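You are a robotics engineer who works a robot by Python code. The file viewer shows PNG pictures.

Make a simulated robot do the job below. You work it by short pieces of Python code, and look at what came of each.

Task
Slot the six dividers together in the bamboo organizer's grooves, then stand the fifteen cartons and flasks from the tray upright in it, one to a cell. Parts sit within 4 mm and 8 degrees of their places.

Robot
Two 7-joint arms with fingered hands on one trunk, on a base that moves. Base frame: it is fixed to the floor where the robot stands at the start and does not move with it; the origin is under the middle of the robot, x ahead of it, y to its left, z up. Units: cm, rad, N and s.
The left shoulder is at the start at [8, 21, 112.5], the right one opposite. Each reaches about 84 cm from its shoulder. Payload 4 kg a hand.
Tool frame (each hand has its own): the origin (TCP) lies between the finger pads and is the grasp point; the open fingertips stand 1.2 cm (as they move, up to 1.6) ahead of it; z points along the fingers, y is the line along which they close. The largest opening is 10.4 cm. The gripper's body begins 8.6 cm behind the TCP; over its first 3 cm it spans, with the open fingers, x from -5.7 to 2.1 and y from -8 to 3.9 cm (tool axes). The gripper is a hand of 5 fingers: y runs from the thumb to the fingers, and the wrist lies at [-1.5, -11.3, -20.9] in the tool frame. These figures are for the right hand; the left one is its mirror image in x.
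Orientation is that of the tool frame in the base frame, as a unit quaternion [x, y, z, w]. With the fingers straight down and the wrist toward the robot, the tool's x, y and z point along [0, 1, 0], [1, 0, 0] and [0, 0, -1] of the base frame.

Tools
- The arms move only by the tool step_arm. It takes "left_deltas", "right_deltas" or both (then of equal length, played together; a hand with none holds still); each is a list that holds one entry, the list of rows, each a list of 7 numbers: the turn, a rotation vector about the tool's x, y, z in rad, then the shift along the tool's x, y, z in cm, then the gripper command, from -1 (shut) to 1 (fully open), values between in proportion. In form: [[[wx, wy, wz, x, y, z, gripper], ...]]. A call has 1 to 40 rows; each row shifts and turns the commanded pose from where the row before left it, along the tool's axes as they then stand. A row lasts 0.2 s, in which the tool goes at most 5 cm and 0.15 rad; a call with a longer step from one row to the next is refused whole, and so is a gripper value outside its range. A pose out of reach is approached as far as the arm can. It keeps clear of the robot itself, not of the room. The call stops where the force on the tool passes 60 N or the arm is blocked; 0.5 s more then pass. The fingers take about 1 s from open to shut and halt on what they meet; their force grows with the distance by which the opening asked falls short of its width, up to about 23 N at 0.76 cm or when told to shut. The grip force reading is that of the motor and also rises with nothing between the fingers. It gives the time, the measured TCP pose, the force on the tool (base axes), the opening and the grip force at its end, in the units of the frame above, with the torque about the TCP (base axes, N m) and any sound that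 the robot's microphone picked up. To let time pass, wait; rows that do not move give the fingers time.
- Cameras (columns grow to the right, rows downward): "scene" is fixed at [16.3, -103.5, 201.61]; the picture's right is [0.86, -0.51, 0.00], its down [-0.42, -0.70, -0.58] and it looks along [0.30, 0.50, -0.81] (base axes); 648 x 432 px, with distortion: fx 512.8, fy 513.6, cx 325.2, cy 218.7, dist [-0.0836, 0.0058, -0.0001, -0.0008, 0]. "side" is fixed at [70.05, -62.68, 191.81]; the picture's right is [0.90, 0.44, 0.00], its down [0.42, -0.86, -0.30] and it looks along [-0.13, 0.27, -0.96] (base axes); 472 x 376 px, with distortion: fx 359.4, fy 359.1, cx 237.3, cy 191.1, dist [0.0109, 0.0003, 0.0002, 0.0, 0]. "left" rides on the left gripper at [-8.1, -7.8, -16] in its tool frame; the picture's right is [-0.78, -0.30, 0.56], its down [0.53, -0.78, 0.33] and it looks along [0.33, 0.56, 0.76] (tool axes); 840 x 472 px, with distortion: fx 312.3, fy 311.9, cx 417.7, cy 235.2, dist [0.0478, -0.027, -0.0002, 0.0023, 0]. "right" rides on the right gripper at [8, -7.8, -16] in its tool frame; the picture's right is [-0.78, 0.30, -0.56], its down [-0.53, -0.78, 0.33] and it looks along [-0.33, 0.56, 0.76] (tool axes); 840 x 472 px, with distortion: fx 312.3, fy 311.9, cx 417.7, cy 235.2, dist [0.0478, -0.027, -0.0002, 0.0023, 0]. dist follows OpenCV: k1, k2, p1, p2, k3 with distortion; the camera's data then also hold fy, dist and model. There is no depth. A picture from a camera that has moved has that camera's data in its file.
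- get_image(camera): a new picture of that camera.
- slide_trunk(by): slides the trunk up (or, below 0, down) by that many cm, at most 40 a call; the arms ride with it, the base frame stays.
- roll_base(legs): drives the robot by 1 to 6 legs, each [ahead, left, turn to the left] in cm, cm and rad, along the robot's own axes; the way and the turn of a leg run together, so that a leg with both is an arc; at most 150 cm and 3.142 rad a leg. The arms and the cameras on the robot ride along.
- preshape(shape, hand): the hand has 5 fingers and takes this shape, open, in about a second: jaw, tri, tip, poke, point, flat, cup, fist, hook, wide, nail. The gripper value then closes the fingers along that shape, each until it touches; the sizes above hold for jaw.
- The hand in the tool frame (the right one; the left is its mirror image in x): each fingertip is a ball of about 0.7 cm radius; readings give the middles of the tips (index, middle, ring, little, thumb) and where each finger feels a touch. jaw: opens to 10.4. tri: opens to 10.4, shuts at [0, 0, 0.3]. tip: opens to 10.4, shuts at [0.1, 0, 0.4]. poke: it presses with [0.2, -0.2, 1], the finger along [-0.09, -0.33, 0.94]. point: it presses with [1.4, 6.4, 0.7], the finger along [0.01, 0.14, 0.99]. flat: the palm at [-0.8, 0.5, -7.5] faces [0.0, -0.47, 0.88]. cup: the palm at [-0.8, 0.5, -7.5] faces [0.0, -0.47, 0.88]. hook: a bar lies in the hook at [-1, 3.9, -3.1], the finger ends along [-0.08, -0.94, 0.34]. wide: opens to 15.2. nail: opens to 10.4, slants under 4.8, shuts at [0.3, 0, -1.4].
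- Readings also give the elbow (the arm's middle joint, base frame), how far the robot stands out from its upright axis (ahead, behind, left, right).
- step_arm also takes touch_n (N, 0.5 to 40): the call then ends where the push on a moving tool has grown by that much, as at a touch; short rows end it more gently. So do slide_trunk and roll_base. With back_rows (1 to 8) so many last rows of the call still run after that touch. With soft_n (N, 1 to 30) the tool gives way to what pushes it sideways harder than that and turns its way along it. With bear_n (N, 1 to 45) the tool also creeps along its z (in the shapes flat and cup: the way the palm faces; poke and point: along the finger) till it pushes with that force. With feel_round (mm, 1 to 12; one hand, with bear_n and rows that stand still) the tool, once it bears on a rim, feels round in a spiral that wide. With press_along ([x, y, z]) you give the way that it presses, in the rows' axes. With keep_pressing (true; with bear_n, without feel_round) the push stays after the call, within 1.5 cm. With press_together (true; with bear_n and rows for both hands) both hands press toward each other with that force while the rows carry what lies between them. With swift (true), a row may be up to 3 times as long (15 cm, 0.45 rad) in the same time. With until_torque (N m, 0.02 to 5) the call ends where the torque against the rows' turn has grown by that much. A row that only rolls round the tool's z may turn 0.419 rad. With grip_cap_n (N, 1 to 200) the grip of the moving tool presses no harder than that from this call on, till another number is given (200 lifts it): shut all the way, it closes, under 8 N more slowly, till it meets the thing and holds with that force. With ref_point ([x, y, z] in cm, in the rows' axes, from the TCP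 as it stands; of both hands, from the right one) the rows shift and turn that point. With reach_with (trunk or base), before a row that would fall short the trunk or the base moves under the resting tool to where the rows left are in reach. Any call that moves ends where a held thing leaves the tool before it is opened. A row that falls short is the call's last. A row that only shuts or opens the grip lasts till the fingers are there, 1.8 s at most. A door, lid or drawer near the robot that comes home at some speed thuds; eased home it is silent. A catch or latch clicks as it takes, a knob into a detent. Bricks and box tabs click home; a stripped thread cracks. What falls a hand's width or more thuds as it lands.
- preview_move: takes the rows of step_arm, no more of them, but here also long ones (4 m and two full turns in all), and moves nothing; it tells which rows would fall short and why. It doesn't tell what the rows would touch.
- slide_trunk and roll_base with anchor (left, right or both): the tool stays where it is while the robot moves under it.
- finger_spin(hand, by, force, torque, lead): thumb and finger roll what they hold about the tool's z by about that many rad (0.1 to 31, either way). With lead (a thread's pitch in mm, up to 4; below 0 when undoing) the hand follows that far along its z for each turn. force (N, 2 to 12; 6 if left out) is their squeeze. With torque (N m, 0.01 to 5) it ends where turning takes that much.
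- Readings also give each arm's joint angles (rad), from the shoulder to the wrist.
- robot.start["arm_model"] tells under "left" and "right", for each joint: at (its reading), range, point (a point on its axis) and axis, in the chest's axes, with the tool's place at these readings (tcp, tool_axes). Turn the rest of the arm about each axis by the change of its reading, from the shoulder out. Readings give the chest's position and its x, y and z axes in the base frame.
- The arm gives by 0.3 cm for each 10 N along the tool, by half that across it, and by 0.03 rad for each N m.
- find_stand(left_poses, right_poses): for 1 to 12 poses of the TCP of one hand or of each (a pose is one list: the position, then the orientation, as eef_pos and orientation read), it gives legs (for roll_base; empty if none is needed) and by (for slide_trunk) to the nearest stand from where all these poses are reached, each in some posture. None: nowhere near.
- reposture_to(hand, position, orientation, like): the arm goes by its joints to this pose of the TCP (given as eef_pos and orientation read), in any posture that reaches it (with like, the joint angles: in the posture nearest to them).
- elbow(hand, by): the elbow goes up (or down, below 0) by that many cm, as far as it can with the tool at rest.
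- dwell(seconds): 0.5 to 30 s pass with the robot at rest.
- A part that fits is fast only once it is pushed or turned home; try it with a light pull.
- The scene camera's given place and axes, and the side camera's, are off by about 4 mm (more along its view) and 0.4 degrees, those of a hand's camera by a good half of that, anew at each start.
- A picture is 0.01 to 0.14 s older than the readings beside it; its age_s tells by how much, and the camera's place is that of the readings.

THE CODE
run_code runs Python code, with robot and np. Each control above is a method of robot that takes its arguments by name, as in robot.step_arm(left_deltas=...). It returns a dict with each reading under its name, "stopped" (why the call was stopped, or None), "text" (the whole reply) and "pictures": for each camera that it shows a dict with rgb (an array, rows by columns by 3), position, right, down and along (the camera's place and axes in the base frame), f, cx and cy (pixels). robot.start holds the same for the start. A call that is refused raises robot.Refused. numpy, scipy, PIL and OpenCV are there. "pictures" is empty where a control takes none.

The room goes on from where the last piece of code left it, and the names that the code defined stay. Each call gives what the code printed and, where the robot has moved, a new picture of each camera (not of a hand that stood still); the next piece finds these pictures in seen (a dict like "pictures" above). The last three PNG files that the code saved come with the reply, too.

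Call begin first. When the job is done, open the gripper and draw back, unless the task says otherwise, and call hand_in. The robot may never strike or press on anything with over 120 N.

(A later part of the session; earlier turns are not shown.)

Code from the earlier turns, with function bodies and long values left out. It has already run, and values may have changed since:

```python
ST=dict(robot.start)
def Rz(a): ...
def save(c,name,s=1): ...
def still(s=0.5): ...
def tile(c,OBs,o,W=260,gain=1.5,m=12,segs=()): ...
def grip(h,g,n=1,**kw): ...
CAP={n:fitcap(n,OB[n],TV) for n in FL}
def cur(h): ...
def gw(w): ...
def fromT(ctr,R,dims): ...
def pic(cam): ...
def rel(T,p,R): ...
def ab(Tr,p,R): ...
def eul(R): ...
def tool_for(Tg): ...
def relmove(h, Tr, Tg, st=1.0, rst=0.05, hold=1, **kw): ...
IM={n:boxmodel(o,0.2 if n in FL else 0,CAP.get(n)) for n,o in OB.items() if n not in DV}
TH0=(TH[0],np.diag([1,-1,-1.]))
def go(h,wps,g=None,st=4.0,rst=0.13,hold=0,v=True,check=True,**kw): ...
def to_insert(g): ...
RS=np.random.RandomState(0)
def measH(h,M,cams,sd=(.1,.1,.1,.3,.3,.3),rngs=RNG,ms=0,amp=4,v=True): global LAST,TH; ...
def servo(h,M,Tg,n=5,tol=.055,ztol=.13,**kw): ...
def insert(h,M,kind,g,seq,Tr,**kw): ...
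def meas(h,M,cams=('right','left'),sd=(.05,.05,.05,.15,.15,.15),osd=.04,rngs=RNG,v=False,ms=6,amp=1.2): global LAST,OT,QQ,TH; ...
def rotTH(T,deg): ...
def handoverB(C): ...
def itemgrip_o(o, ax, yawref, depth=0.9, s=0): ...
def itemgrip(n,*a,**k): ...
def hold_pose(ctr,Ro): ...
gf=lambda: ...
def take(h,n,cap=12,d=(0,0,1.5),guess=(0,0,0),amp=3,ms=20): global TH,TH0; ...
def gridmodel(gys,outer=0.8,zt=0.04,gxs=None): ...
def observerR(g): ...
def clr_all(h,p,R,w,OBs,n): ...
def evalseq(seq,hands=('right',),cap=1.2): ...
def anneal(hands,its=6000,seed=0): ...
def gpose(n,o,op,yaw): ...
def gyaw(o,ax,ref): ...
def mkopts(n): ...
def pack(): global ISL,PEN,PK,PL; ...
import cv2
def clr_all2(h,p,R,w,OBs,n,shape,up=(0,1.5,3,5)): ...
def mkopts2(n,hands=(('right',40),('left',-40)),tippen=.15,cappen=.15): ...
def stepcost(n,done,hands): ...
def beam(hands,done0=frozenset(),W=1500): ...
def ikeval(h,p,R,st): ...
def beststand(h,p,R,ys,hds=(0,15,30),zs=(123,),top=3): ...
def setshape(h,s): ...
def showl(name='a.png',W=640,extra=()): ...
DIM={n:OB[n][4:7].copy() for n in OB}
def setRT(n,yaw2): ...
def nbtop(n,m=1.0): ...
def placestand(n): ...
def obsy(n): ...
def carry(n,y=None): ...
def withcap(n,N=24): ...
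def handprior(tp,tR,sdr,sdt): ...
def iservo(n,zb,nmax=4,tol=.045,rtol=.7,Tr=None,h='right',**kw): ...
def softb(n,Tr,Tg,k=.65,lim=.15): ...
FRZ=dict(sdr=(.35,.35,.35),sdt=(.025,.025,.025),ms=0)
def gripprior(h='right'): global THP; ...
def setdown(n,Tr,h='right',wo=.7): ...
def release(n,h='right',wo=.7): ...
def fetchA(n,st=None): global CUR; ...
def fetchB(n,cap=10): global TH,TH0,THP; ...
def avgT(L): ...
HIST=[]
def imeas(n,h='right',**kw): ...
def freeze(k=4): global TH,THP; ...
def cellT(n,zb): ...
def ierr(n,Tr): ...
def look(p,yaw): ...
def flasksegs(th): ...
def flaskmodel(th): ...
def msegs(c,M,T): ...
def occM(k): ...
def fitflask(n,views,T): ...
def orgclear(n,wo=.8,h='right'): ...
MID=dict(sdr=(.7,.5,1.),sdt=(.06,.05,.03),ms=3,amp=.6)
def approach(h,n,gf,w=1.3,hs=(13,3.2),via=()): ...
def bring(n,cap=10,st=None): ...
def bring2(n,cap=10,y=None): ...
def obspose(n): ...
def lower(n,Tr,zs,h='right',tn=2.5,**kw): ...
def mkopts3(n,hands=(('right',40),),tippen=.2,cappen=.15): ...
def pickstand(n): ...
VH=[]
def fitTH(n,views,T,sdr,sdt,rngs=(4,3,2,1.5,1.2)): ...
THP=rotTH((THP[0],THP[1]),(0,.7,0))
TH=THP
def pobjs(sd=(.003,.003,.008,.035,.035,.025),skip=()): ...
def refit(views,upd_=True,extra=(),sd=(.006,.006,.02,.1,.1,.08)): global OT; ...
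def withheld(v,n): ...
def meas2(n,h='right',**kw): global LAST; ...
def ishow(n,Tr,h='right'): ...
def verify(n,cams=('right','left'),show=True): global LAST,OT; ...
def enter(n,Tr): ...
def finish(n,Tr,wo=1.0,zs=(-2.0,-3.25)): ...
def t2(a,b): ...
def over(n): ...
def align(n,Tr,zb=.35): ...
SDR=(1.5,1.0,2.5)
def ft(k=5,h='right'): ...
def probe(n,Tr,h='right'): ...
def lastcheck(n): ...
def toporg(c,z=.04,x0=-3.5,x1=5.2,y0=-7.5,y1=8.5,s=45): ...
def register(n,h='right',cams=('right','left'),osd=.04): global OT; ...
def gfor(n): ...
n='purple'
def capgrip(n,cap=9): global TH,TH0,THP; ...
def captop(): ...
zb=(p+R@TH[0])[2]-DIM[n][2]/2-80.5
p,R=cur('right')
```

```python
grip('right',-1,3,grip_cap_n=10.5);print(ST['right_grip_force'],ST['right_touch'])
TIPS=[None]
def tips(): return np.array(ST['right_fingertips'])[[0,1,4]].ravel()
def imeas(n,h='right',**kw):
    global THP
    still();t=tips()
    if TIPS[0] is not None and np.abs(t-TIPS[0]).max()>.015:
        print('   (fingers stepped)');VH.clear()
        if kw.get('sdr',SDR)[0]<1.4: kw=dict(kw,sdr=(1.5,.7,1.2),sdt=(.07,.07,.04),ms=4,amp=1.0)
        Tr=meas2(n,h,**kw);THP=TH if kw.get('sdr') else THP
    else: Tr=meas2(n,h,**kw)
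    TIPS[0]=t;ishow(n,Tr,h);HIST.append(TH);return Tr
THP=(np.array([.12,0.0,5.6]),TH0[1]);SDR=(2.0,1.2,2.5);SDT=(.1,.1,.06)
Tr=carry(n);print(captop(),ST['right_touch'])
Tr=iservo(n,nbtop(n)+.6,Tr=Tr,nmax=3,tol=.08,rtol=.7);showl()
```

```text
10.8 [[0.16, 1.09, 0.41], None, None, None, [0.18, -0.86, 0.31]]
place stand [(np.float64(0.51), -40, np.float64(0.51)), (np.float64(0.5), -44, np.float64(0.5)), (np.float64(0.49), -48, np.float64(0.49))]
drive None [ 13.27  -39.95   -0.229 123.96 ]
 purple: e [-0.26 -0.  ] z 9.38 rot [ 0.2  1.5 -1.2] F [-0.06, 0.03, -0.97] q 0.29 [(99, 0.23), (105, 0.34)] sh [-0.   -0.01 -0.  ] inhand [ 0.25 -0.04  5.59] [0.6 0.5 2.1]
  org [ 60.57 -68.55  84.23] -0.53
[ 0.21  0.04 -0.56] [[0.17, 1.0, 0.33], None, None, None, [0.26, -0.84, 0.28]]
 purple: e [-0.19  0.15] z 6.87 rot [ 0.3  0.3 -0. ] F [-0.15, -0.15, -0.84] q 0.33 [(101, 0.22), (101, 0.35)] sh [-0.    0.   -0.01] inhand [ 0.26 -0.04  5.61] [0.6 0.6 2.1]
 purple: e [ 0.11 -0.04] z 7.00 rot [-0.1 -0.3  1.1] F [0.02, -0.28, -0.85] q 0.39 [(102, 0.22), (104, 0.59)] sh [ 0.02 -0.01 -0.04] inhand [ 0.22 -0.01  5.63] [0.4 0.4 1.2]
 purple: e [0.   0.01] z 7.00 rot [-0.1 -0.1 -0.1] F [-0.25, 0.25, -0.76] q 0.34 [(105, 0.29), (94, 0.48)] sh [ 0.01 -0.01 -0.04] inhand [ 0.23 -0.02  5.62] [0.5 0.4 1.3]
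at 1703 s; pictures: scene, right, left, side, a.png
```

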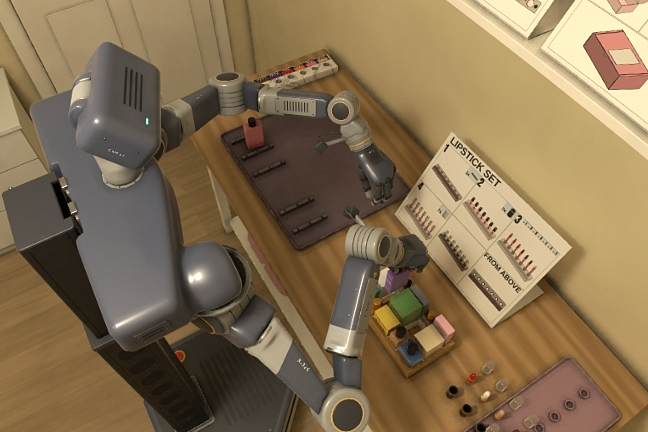

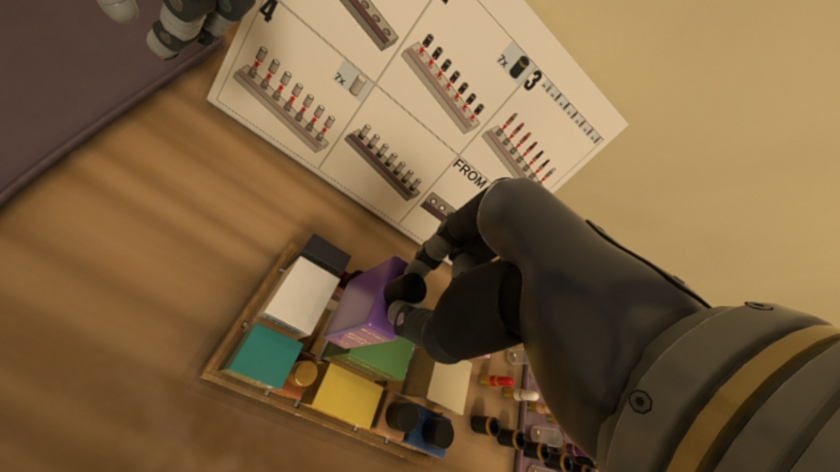

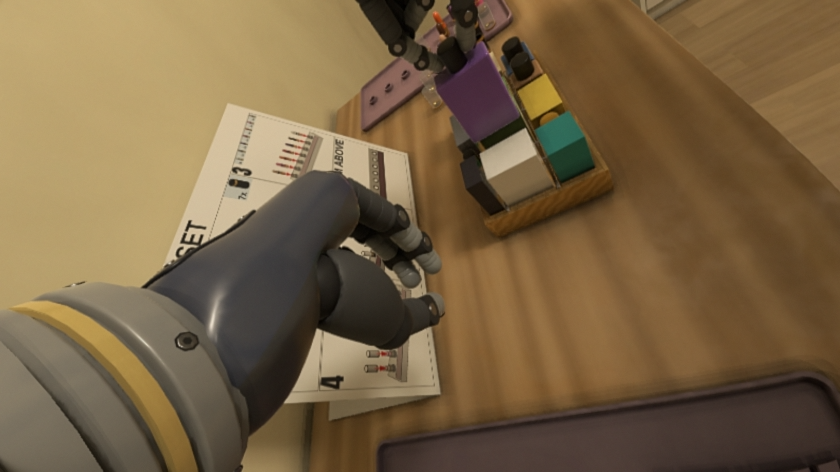

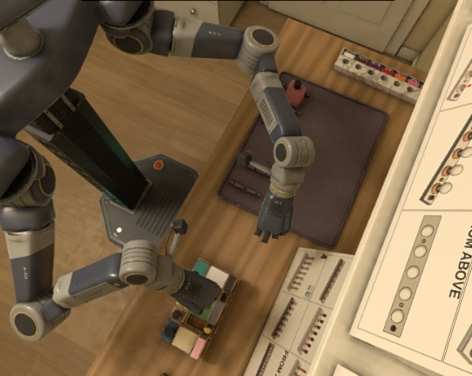

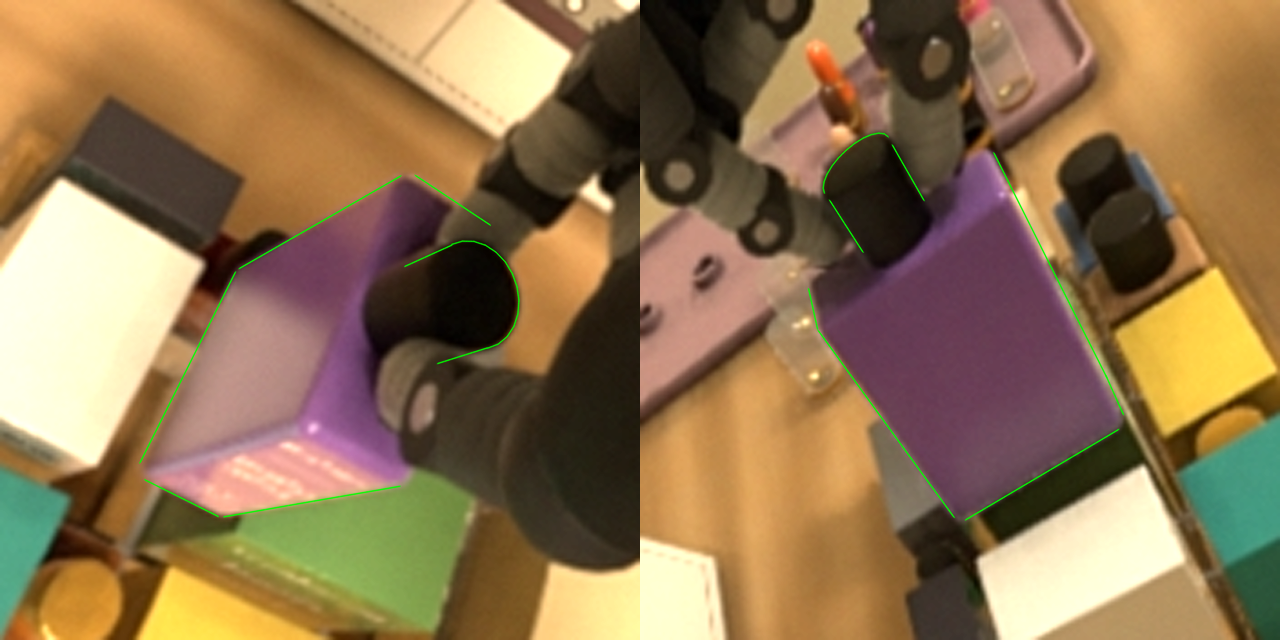

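```python
freeze(1)
Tr=iservo(n,3.3,Tr=Tr,nmax=2,tol=.08,**MID)
Tr=iservo(n,.35,Tr=Tr,nmax=4,tol=.045,rtol=.6,**MID);showl()
```

```text
landmarks fit badly [('green', [(74, 0.22), (37, 0.52)])]
 purple: e [ 0.09 -0.05] z 3.29 rot [-0.3 -0.3  0.6] F [0.14, 0.38, -0.97] q 0.32 [(84, 0.19), (69, 0.25)] sh [ 0.01 -0.   -0.02] inhand [ 0.22 -0.    5.62] [0.3 0.3 0.6]
 purple: e [-0.08  0.06] z 3.40 rot [-0.   0.3  0.3] F [-0.26, 0.23, -1.18] q 0.36 [(77, 0.2), (77, 0.74)] sh [ 0.01 -0.   -0.02] inhand [ 0.22 -0.    5.62] [0.3 0.2 0.5]
 purple: e [-0.07 -0.  ] z 0.33 rot [ 0.1  0.3 -0.7] F [0.19, -0.13, -1.04] q 0.39 [(65, 0.21), (64, 0.85)] sh [-0.    0.   -0.01] inhand [ 0.26 -0.04  5.62] [0.8 0.6 1.4]
 purple: e [-0.06  0.01] z 0.34 rot [ 0.1  0.4 -0.8] F [0.01, -0.04, -0.96] q 0.37 [(68, 0.22), (63, 0.92)] sh [ 0.    0.   -0.01] inhand [ 0.26 -0.04  5.62] [0.8 0.6 1.5]
 purple: e [0.06 0.03] z 0.33 rot [ 0.2 -0.2  0.1] F [-0.33, -0.01, -0.63] q 0.37 [(64, 0.24), (43, 0.45)] sh [ 0. -0. -0.] inhand [ 0.25 -0.03  5.62] [0.7 0.5 1.4]
   (fingers stepped)
 purple: e [-0.01  0.13] z 0.34 rot [0.7 0.1 0.6] F [0.15, 0.32, -1.0] q 0.2 [(61, 0.18), (59, 0.29)] sh [ 0.01 -0.   -0.  ] inhand [ 0.31 -0.07  5.61] [1.  1.  0.8]
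at 1712 s; pictures: scene, right, side, a.png
```

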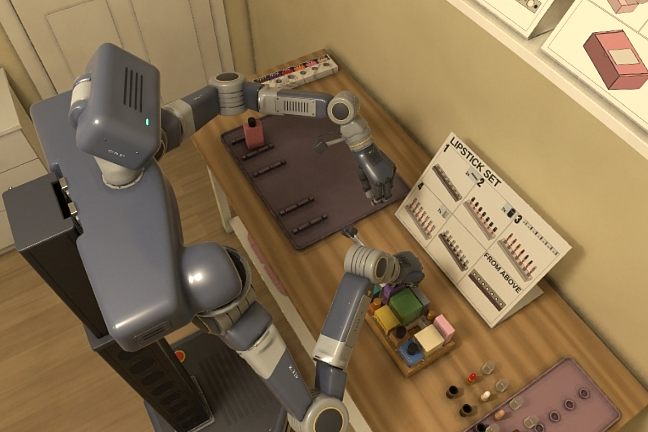

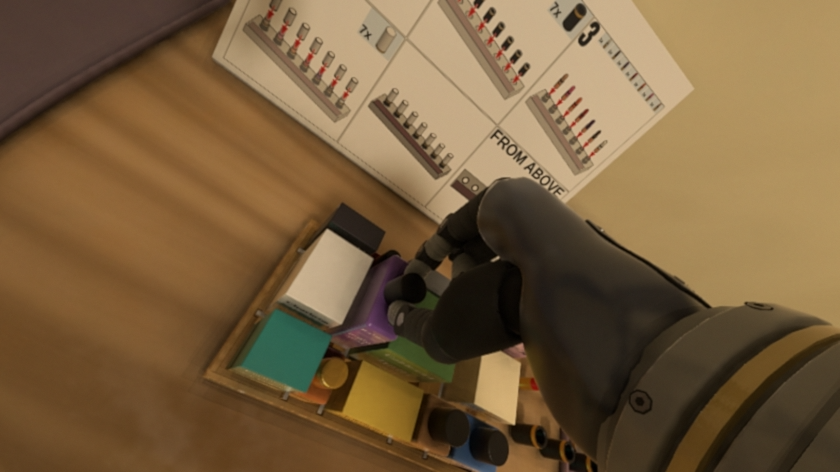

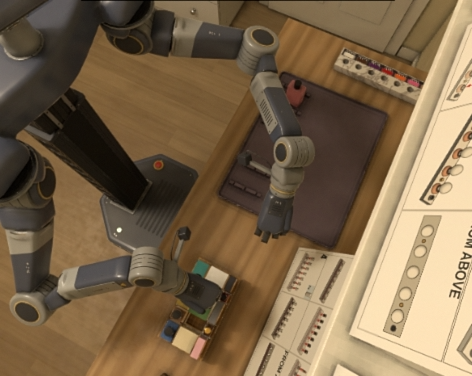

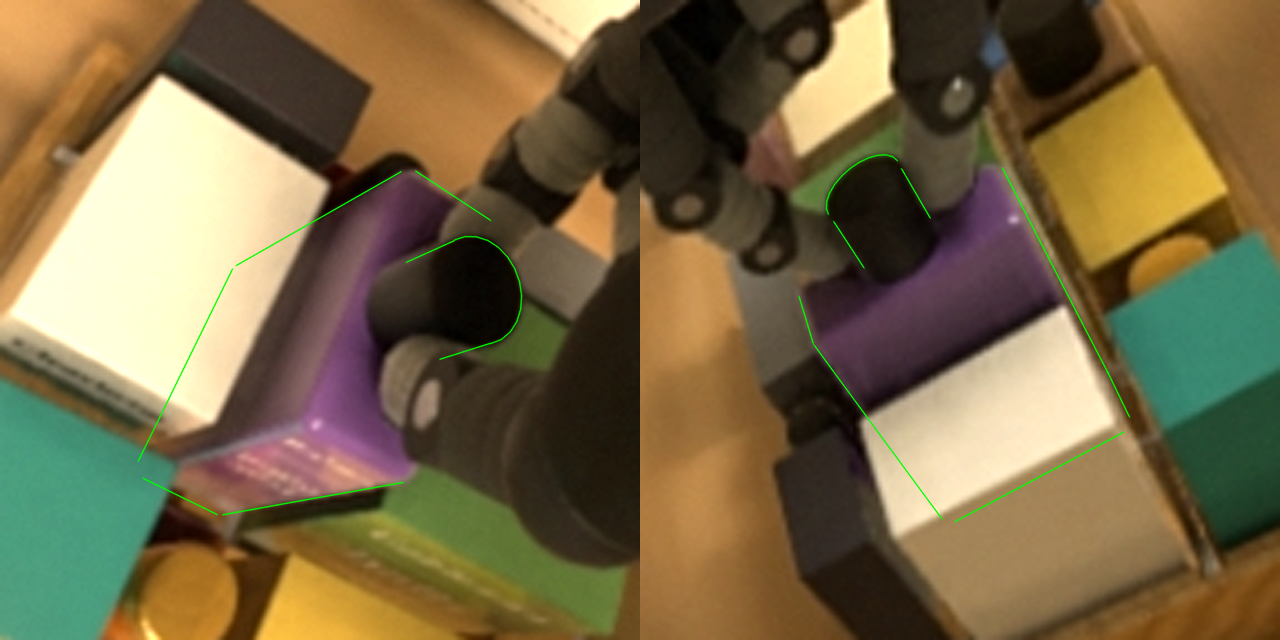

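```python
freeze(1);Tr=iservo(n,.3,Tr=Tr,nmax=2,tol=.05,rtol=.7,**MID)
freeze(1);Tr,ok=lower(n,Tr,[-.6],tn=1.8,**FRZ);showl();print(captop())
```

```text
(fingers stepped)
   landmarks fit badly [('green', [(72, 0.19), (33, 0.51)])]
 purple: e [0.01 0.11] z 0.35 rot [ 0.7  0.1 -0.8] F [-0.46, 0.46, -1.23] q 0.18 [(59, 0.2), (59, 0.16)] sh [ 0.01 -0.    0.  ] inhand [ 0.37 -0.1   5.61] [1.  1.6 1.7]
 purple: e [-0.04  0.01] z 0.37 rot [-0.  -0.2  0.1] F [0.18, 0.17, -0.82] q 0.19 [(60, 0.16), (66, 0.44)] sh [-0.03 -0.    0.01] inhand [ 0.35 -0.06  5.63] [0.7 1.5 1.4]
   stopped in row 3 (right hand): the force on the tool changed
   (fingers stepped)
 purple: e [-0.25  0.11] z 0.11 rot [ 0.4  1.  -1.1] F [0.17, 0.13, 0.16] q 0.26 [(61, 0.18), (62, 0.37)] sh [-0.03  0.01  0.02] inhand [ 0.41 -0.18  5.61] [1.9 1.9 2.5]
[ 0.2   0.04 -0.54]
at 1716 s; pictures: scene, side, a.png
```

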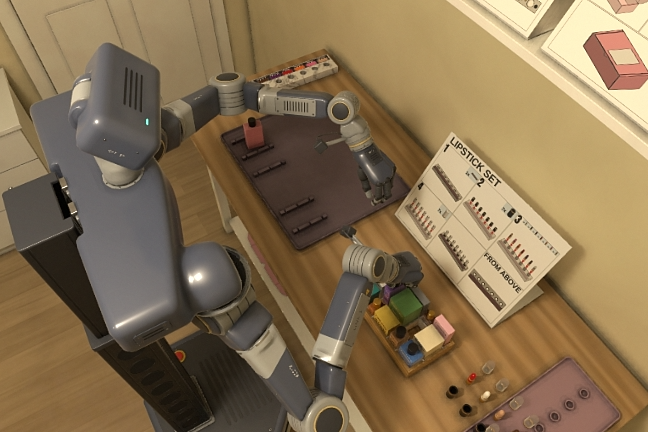

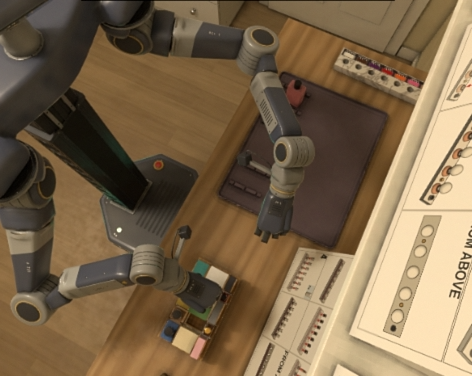

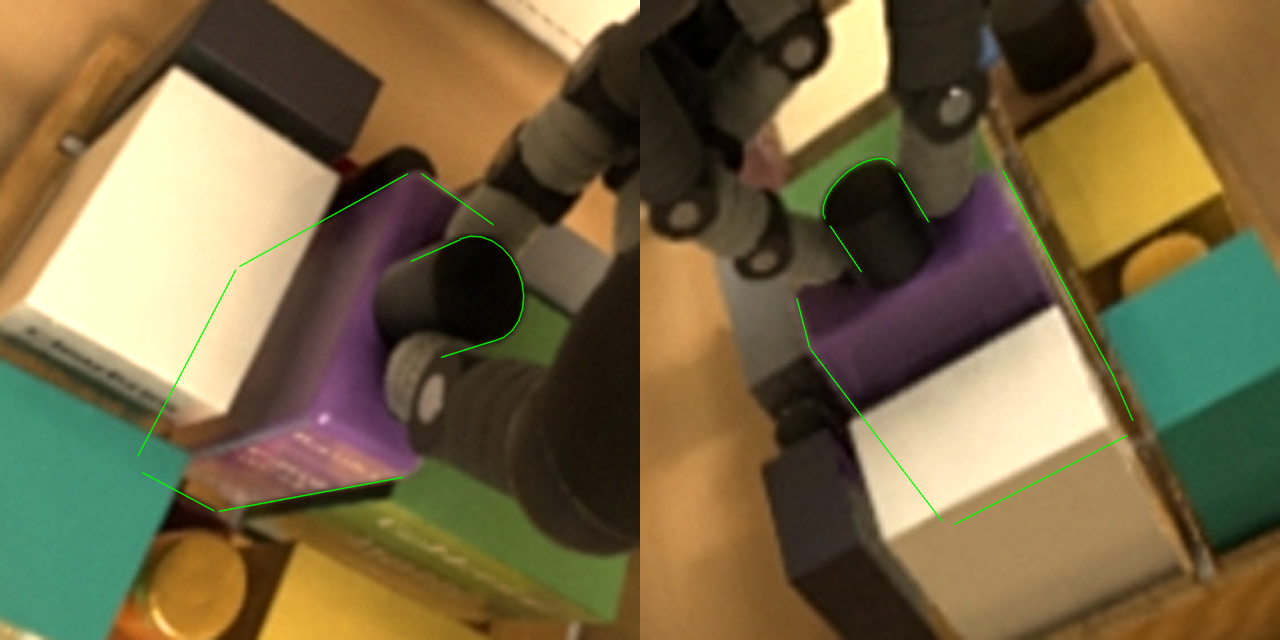

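```python
Ttouch=rel((LAST[1][1][0]-LAST[1][1][1]@TH[1].T@TH[0],LAST[1][1][1]@TH[1].T),*LAST[1][0]);t_touch=tips()
r=relmove('right',Tr,(Tr[0]+[0,0,6.8],Tr[1]),st=1.2,touch_n=2.5);print(r['stopped'])
VH.clear();THP=(np.array([.25,-.03,5.62]),rotTH(TH0,(.5,.5,1.2))[1])
Tr=imeas(n,K=1,ms=8,amp=1.2);showl()
print('tips same',np.abs(tips()-t_touch).max(),'pose at touch by this grip:',[np.round(x,2) for x in ierr(n,ab(TH,*Ttouch))])
```

```text
None
   (fingers stepped)
 purple: e [ 0.09 -0.37] z 6.73 rot [-1.2 -0.6  2.2] F [-0.14, -0.17, -0.88] q 0.36 [(98, 0.22), (104, 0.57)] sh [ 0.01 -0.01 -0.02] inhand [ 0.12 -0.02  5.67] [ 0.4  0.4 -0.7]
tips same 0.05999999999999983 pose at touch by this grip: [array([ 0.02, -0.3 ]), array([-1.2 , -0.45,  2.09]), np.float64(0.05)]
at 1720 s; pictures: scene, right, side, a.png
```

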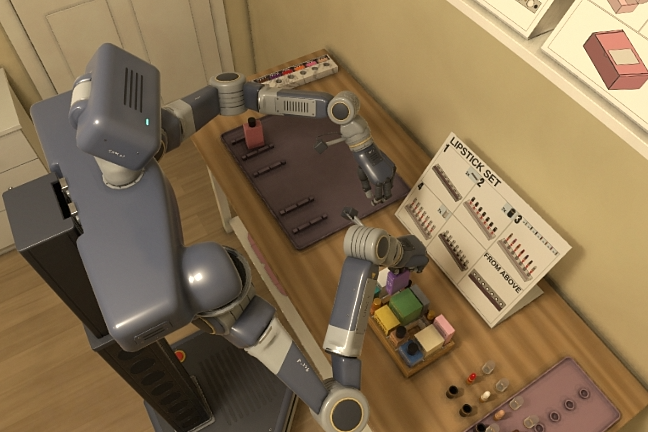

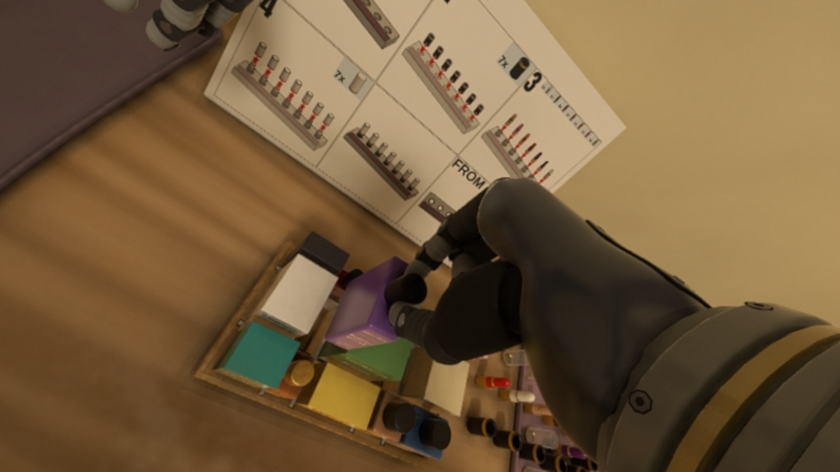

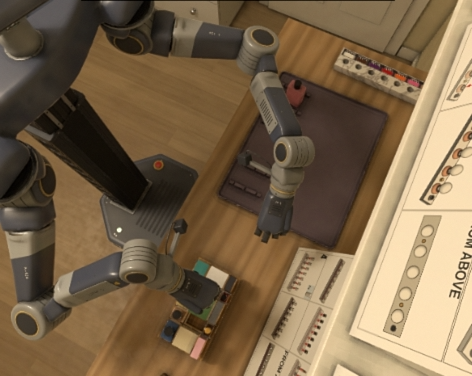

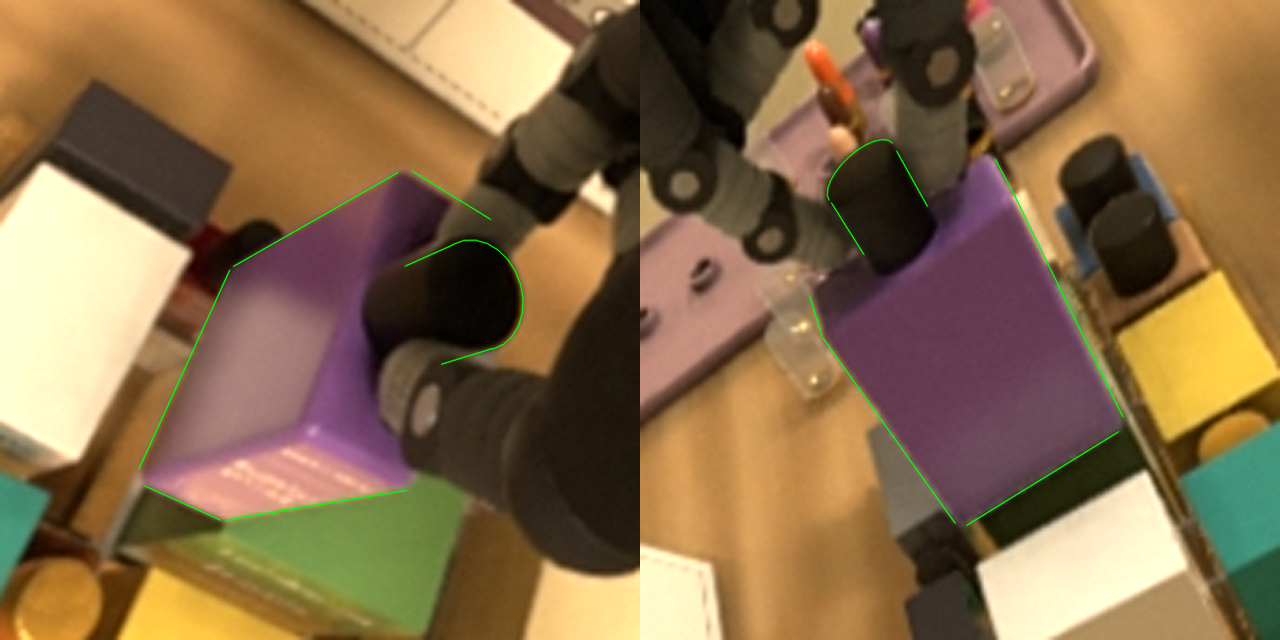

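```python
def imeas(n,h='right',lock=False,**kw):
    still();t=tips();st_=TIPS[0] is not None and np.abs(t-TIPS[0]).max()>.015
    if st_: print('   (fingers stepped)',(t-TIPS[0])[[0,1,2,6,7,8]].round(2));VH.clear()
    if lock: kw=dict(sdr=(.01,.01,.01),sdt=(.001,.001,.001),ms=0,K=1)
    Tr=meas2(n,h,**kw);TIPS[0]=t;ishow(n,Tr,h);HIST.append(TH);STEP[0]|=bool(st_);return Tr
STEP=[False]
def dive(n,Tr,zt):
    Tr=iservo(n,zt,Tr=Tr,nmax=3,tol=.1,rtol=.6,ms=4)
    P0=THP;freeze(1);STEP[0]=False
    r=relmove('right',Tr,softb(n,Tr,cellT(n,.45)),st=.6,touch_n=2)
    if r['stopped']: print(r['stopped'][:50]);return imeas(n,lock=True),False,P0
    Tr=iservo(n,.35,nmax=2,tol=.05,rtol=.7,lock=True)
    Tr,ok=lower(n,Tr,[-.6],tn=1.8,lock=True);return Tr,ok,P0
Tr,ok,P0=dive(n,Tr,7.0);print(ok,STEP);showl()
```

```text
(fingers stepped) [-0.07 -0.08 -0.04  0.08  0.   -0.11]
 purple: e [ 0.11 -0.  ] z 7.02 rot [-0.3 -0.9 -1.2] F [-0.28, 0.08, -0.82] q 0.34 [(105, 0.28), (97, 0.41)] sh [ 0.   -0.01 -0.01] inhand [0.13 0.02 5.66] [-0.3 -0.2  0.8]
 purple: e [-0.02  0.1 ] z 7.04 rot [ 0.3 -0.2 -1.4] F [0.31, 0.01, -0.89] q 0.34 [(106, 0.3), (89, 0.41)] sh [-0.   -0.01 -0.01] inhand [ 0.17 -0.    5.64] [-0.   0.2  1.9]
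 purple: e [-0.09  0.1 ] z 6.95 rot [ 0.2  0.5 -0.7] F [-0.22, 0.02, -0.86] q 0.34 [(106, 0.26), (91, 0.37)] sh [-0.   -0.01 -0.01] inhand [ 0.21 -0.04  5.61] [0.2 0.3 2.6]
   (fingers stepped) [ 0.    0.    0.   -0.04 -0.03  0.07]
 purple: e [-0.03  0.02] z 0.55 rot [ 0.1  0.2 -0.3] F [0.25, -0.13, -1.23] q 0.81 [(66, 1.02), (64, 0.22)] sh [ 0.02 -0.01  0.  ] inhand [ 0.21 -0.04  5.61] [0.2 0.3 2.6]
   stopped in row 4 (right hand): the force on the tool changed
   (fingers stepped) [-0.02  0.1   0.03  0.    0.    0.  ]
 purple: e [-0.04  0.01] z 0.03 rot [-0.   0.3 -0.4] F [-0.12, 0.09, -0.38] q 0.5 [(64, 0.73), (59, 0.12)] sh [ 0.01 -0.    0.02] inhand [ 0.21 -0.04  5.61] [0.2 0.3 2.6]
False [True]
at 1728 s; pictures: scene, right, side, a.png
```

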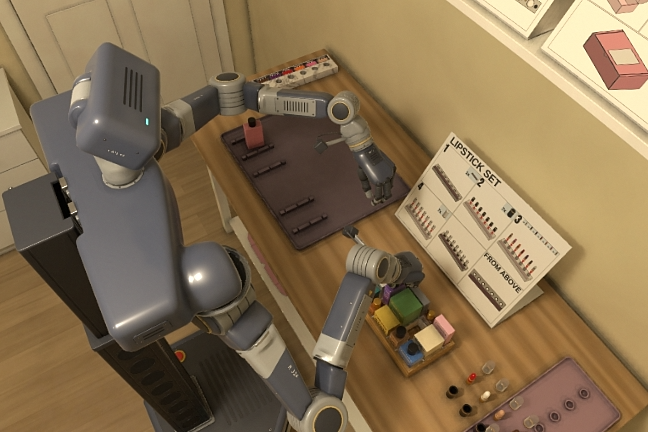

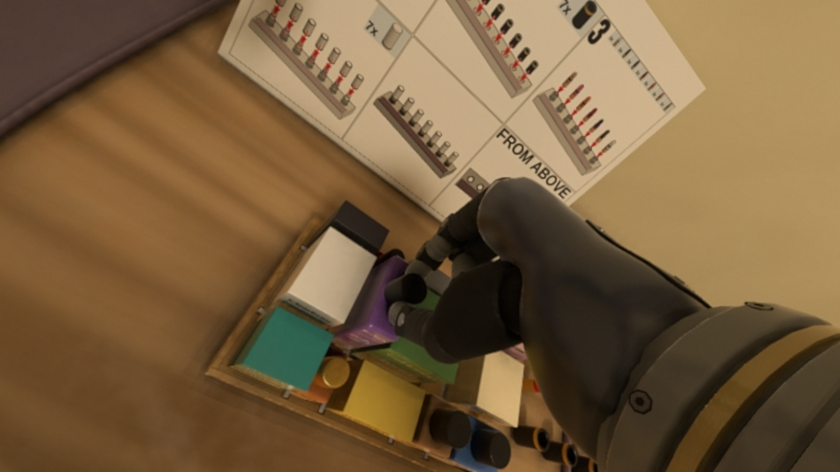

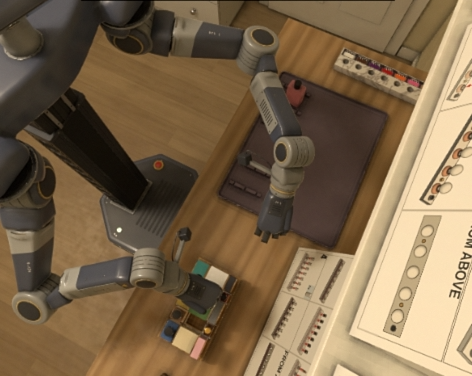

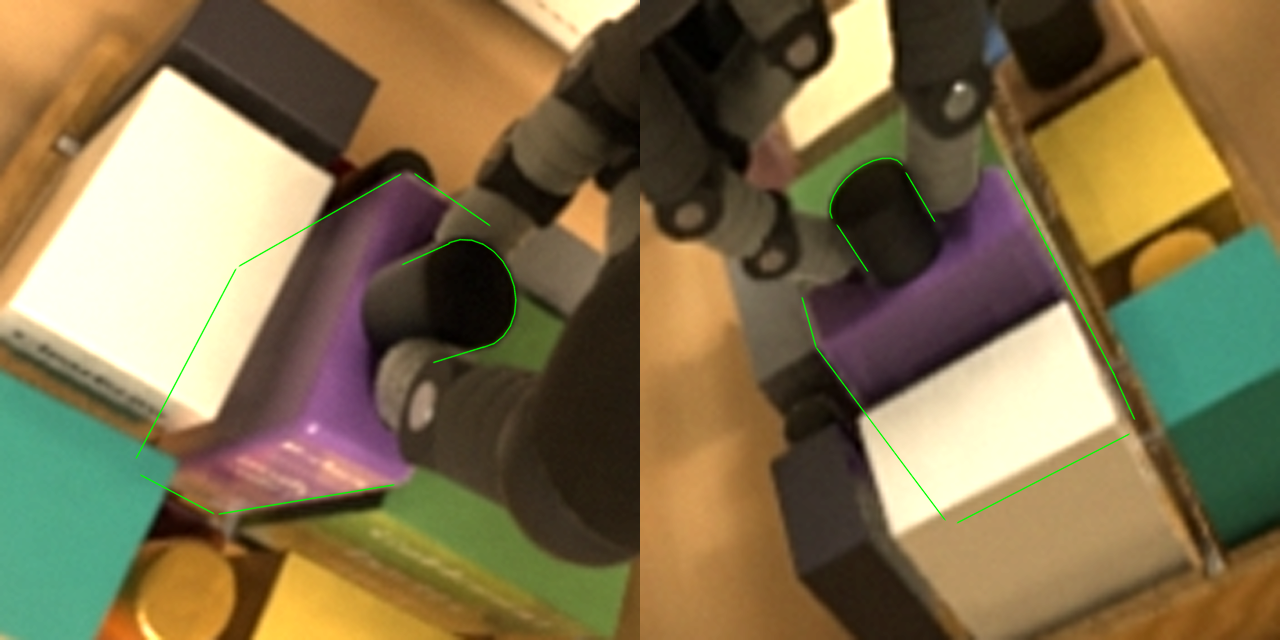

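```python
relmove('right',Tr,(Tr[0]+[0,0,.35],Tr[1]))
Tr=imeas(n,lock=True)
def chroma(c):
    f=cv2.GaussianBlur(c['rgb'].astype(np.float32),(0,0),.5);return (f[...,2]-f[...,1])/(f.mean(2)+15)
cs=LAST[0];ims=[]
for c in cs:
    ch=chroma(c);c2=dict(c);c2['rgb']=np.repeat(np.clip((ch+.35)*255/.9,0,255).astype(np.uint8)[...,None],3,2)
    ims.append(tile(c2,{},fromT(*LAST[1][1],DIM[n]+[2.5,2.5,3.5]),W=640,gain=1,m=8,segs=msegs(c,IM[n],LAST[1][1])))
save(np.hstack(ims),'b.png');showl()
```

```text
landmarks fit badly [('green', [(73, 0.19), (31, 0.55)])]
 purple: e [-0.01  0.01] z 0.33 rot [ 0.1  0.2 -0.4] F [-0.3, -0.02, -1.06] q 0.27 [(63, 0.31), (63, 0.15)] sh [ 0.   -0.01  0.  ] inhand [ 0.21 -0.04  5.61] [0.2 0.3 2.6]
at 1729 s; pictures: scene, right, side, b.png, a.png
```

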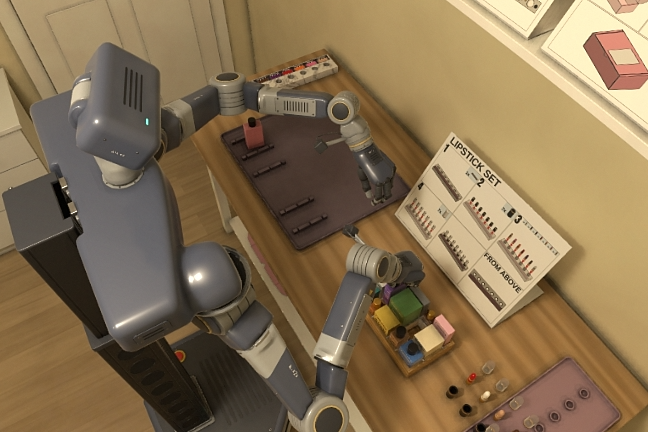

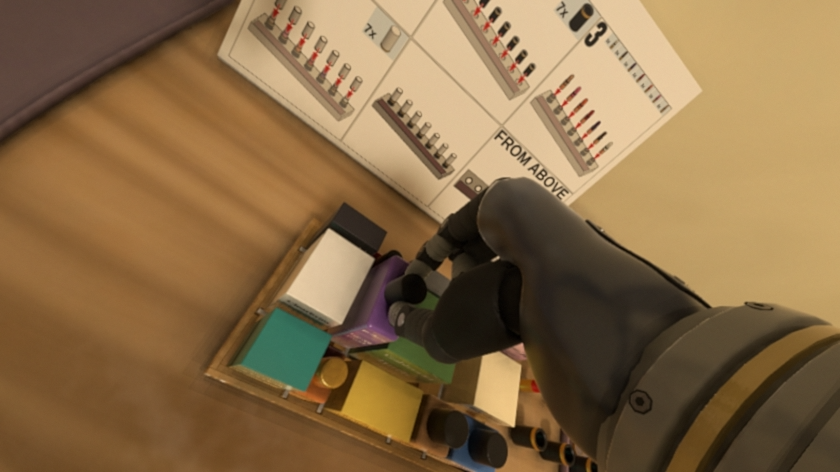

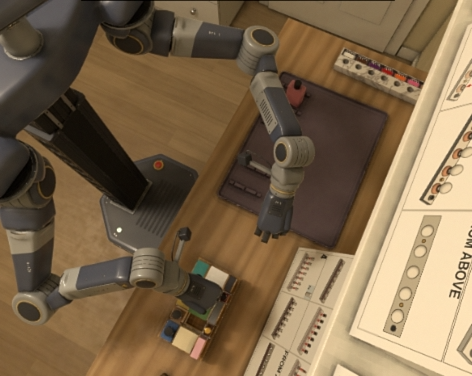

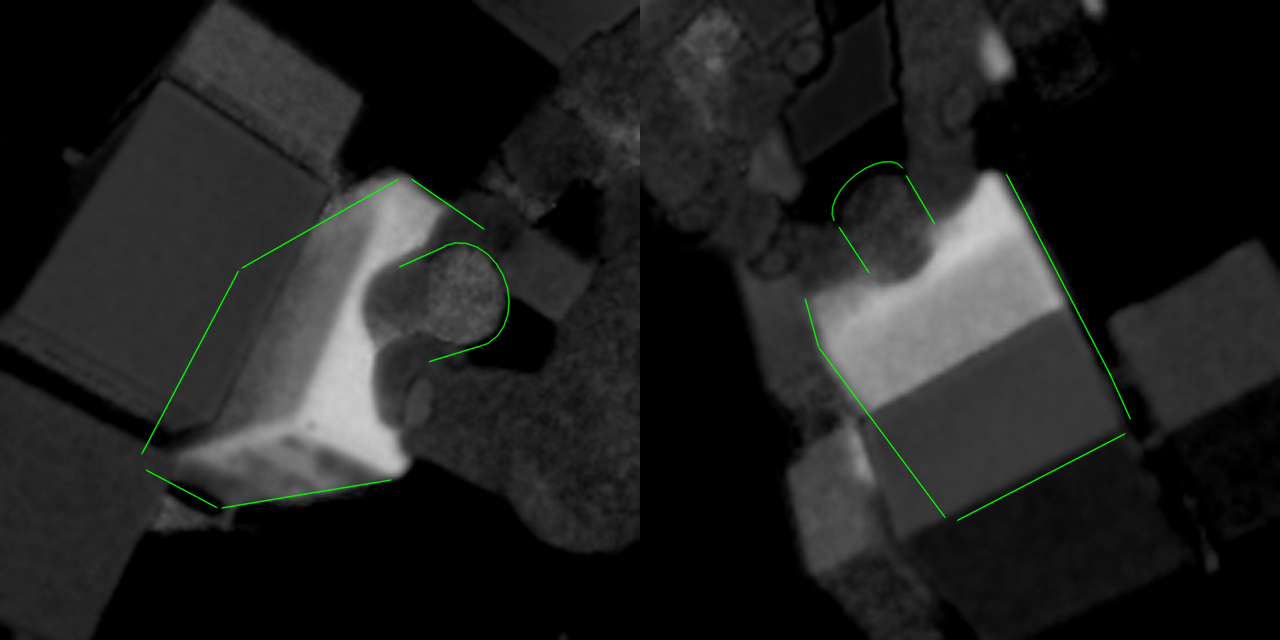

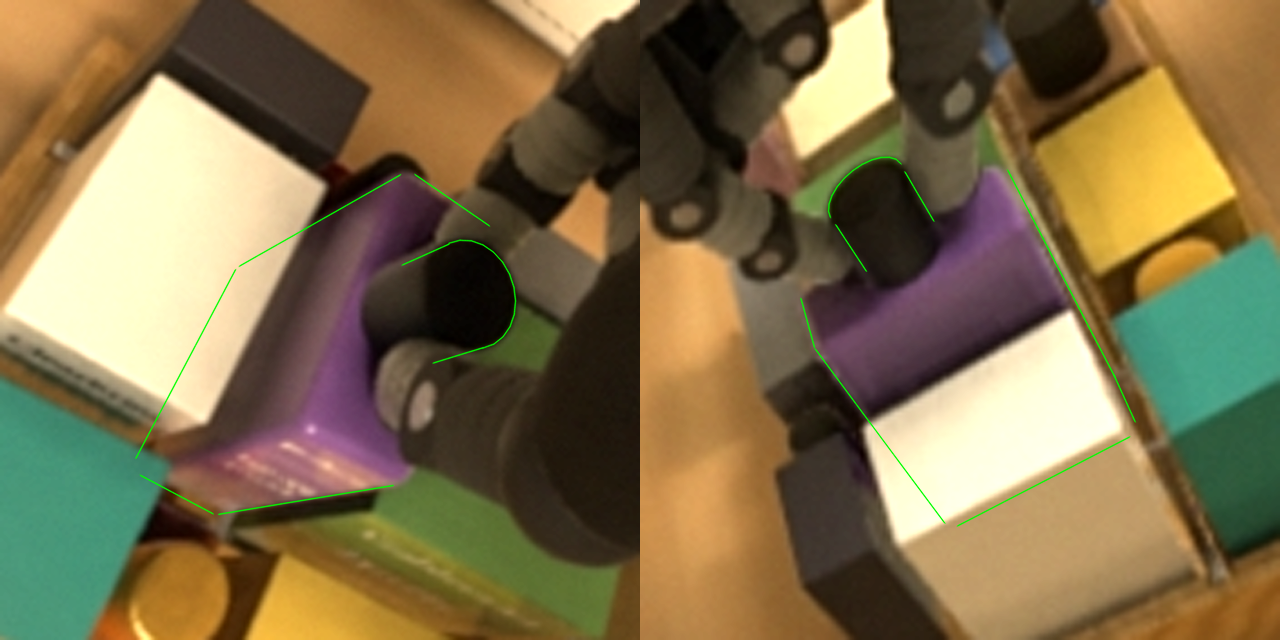

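```python
def plainTH(n,k=2):
    global TH,THP,LAST
    out=[]
    for i in range(k):
        still();c=pic('right');views=[(c,c['tp'],c['tR'],[],1.)];best_=None
        for j in range(6):
            T=TH if j==0 else rotTH((THP[0]+RS.randn(3)*.04,THP[1]),RS.randn(3)*(j>1))
            r=fitTH(n,views,T,(2.5,1.5,3),(.12,.12,.04))
            if best_ is None or r[1]>best_[1]: best_=r
        TH=best_[0];out.append(TH);print('  plain',TH[0].round(2),eul(TH[1]@TH0[1].T).round(1),'cap',captop(),'score',round(best_[1]),'q',round(best_[2],2),tips()[[0,1,2,6,7,8]])
    TH=avgT(out);TIPS[0]=tips();LAST=([c],[None,ab(TH,c['tp'],c['tR'])],{},IM[n])
r=relmove('right',Tr,(Tr[0]+[0,0,7.5],Tr[1]),st=1.2,touch_n=2.5);print(r['stopped'])
p,R=cur('right');go('right',[(p+[9,-1,0],R)],st=2,v=False)
THP=rotTH((TH0[0]+[.16,0,-.03],TH0[1]),(-.3,-.2,.3));print(THP[0])
plainTH(n,3);showl()
```

```text
None
[0.158 0.026 5.626]
  plain [ 0.12 -0.    5.63] [ 0.5 -0.6  1.9] cap [ 0.19  0.07 -0.52] score 67 q 0.15 [ 0.03  1.55  0.39  0.08 -1.35  0.29]
  plain [ 0.11 -0.    5.64] [ 0.4 -0.6  1.8] cap [ 0.18  0.07 -0.52] score 63 q 0.17 [ 0.03  1.55  0.39  0.08 -1.35  0.29]
  plain [0.11 0.   5.64] [ 0.5 -0.6  1.8] cap [ 0.18  0.08 -0.51] score 62 q 0.14 [ 0.03  1.55  0.39  0.08 -1.35  0.29]
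at 1736 s; pictures: scene, right, side, a.png
```

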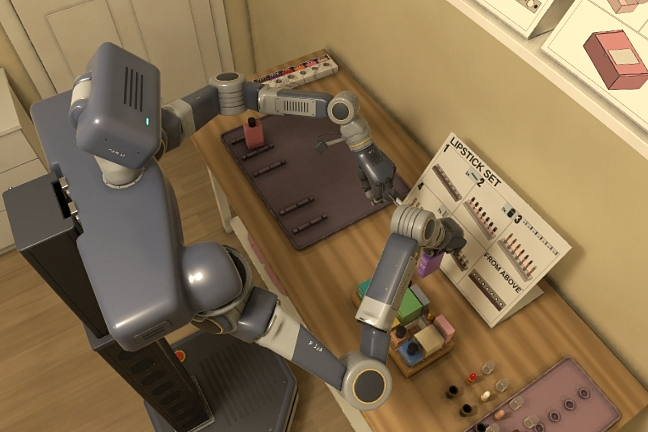

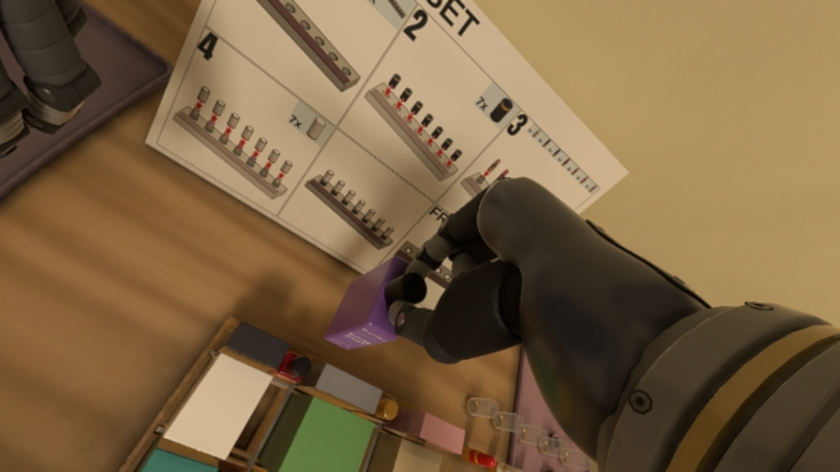

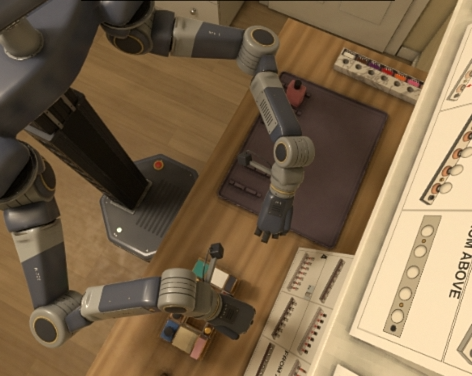

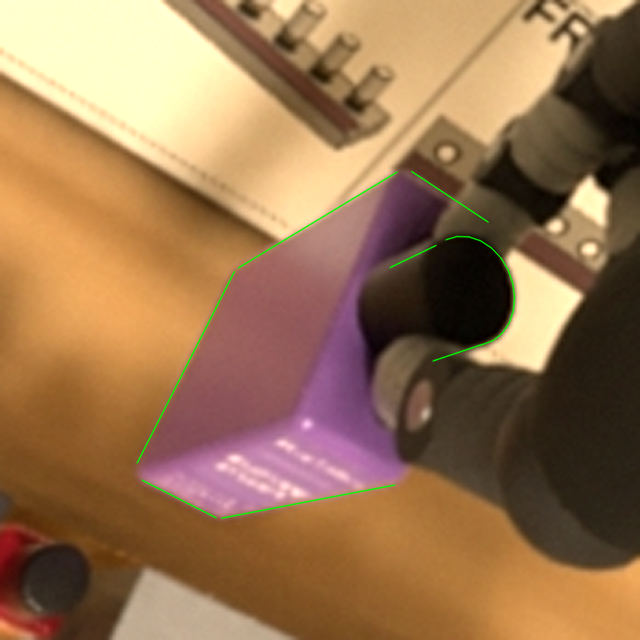

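```python
def dive2(n,zt=7.2,tn=1.8):
    global THP
    P0=THP;THP=TH;STEP[0]=False;VH.clear()
    pt,Rt=tool_for(cellT(n,zt));p,R=cur('right');go('right',[(np.r_[pt[:2],max(pt[2],p[2]-.3)],Rt)],st=2,v=False)
    Tr=iservo(n,zt-.3,nmax=1,tol=.15,rtol=.8,lock=True)
    r=relmove('right',Tr,softb(n,Tr,cellT(n,.45)),st=.6,touch_n=2)
    if r['stopped']: print(r['stopped'][:50]);Tr=imeas(n,lock=True);THP=P0;return Tr,False
    Tr=iservo(n,.35,nmax=2,tol=.05,rtol=.7,lock=True)
    Tr,ok=lower(n,Tr,[-.6],tn=tn,lock=True);THP=P0;return Tr,ok
Tr,ok=dive2(n);print(ok,STEP);showl()
```

```text
purple: e [-0.11 -0.07] z 7.44 rot [-0.3  0.1  0.5] F [0.06, 0.2, -0.63] q 0.46 [(101, 0.18), (105, 0.71)] sh [-0.    0.   -0.03] inhand [ 0.12 -0.    5.64] [ 0.5 -0.6  1.8]
 purple: e [0.01 0.01] z 6.93 rot [ 0.2 -0.   0.4] F [0.03, 0.1, -1.32] q 0.45 [(103, 0.26), (102, 0.63)] sh [-0.   -0.   -0.04] inhand [ 0.12 -0.    5.64] [ 0.5 -0.6  1.8]
   (fingers stepped) [-0.05 -0.06 -0.09 -0.14 -0.11  0.07]
 purple: e [ 0.01 -0.07] z 0.49 rot [ 0.  -0.2 -0. ] F [0.65, -0.13, -1.02] q 0.4 [(66, 0.4), (57, 0.34)] sh [ 0.02 -0.   -0.  ] inhand [ 0.12 -0.    5.64] [ 0.5 -0.6  1.8]
 purple: e [0.03 0.08] z 0.34 rot [-0.  -0.3 -0.1] F [-0.03, -0.08, -1.28] q 0.29 [(64, 0.28), (56, 0.35)] sh [ 0.01 -0.   -0.  ] inhand [ 0.12 -0.    5.64] [ 0.5 -0.6  1.8]
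 purple: e [ 0.04 -0.03] z 0.34 rot [-0.  -0.2 -0.1] F [0.43, 0.03, -0.85] q 0.23 [(66, 0.27), (57, 0.27)] sh [ 0. -0.  0.] inhand [ 0.12 -0.    5.64] [ 0.5 -0.6  1.8]
 purple: e [ 0.03 -0.08] z -0.62 rot [-0.4  0.  -0.1] F [-0.48, -0.05, -1.05] q 0.29 [(58, 0.28), (38, 0.28)] sh [0.   0.01 0.01] inhand [ 0.12 -0.    5.64] [ 0.5 -0.6  1.8]
True [True]
at 1746 s; pictures: scene, right, side, a.png
```

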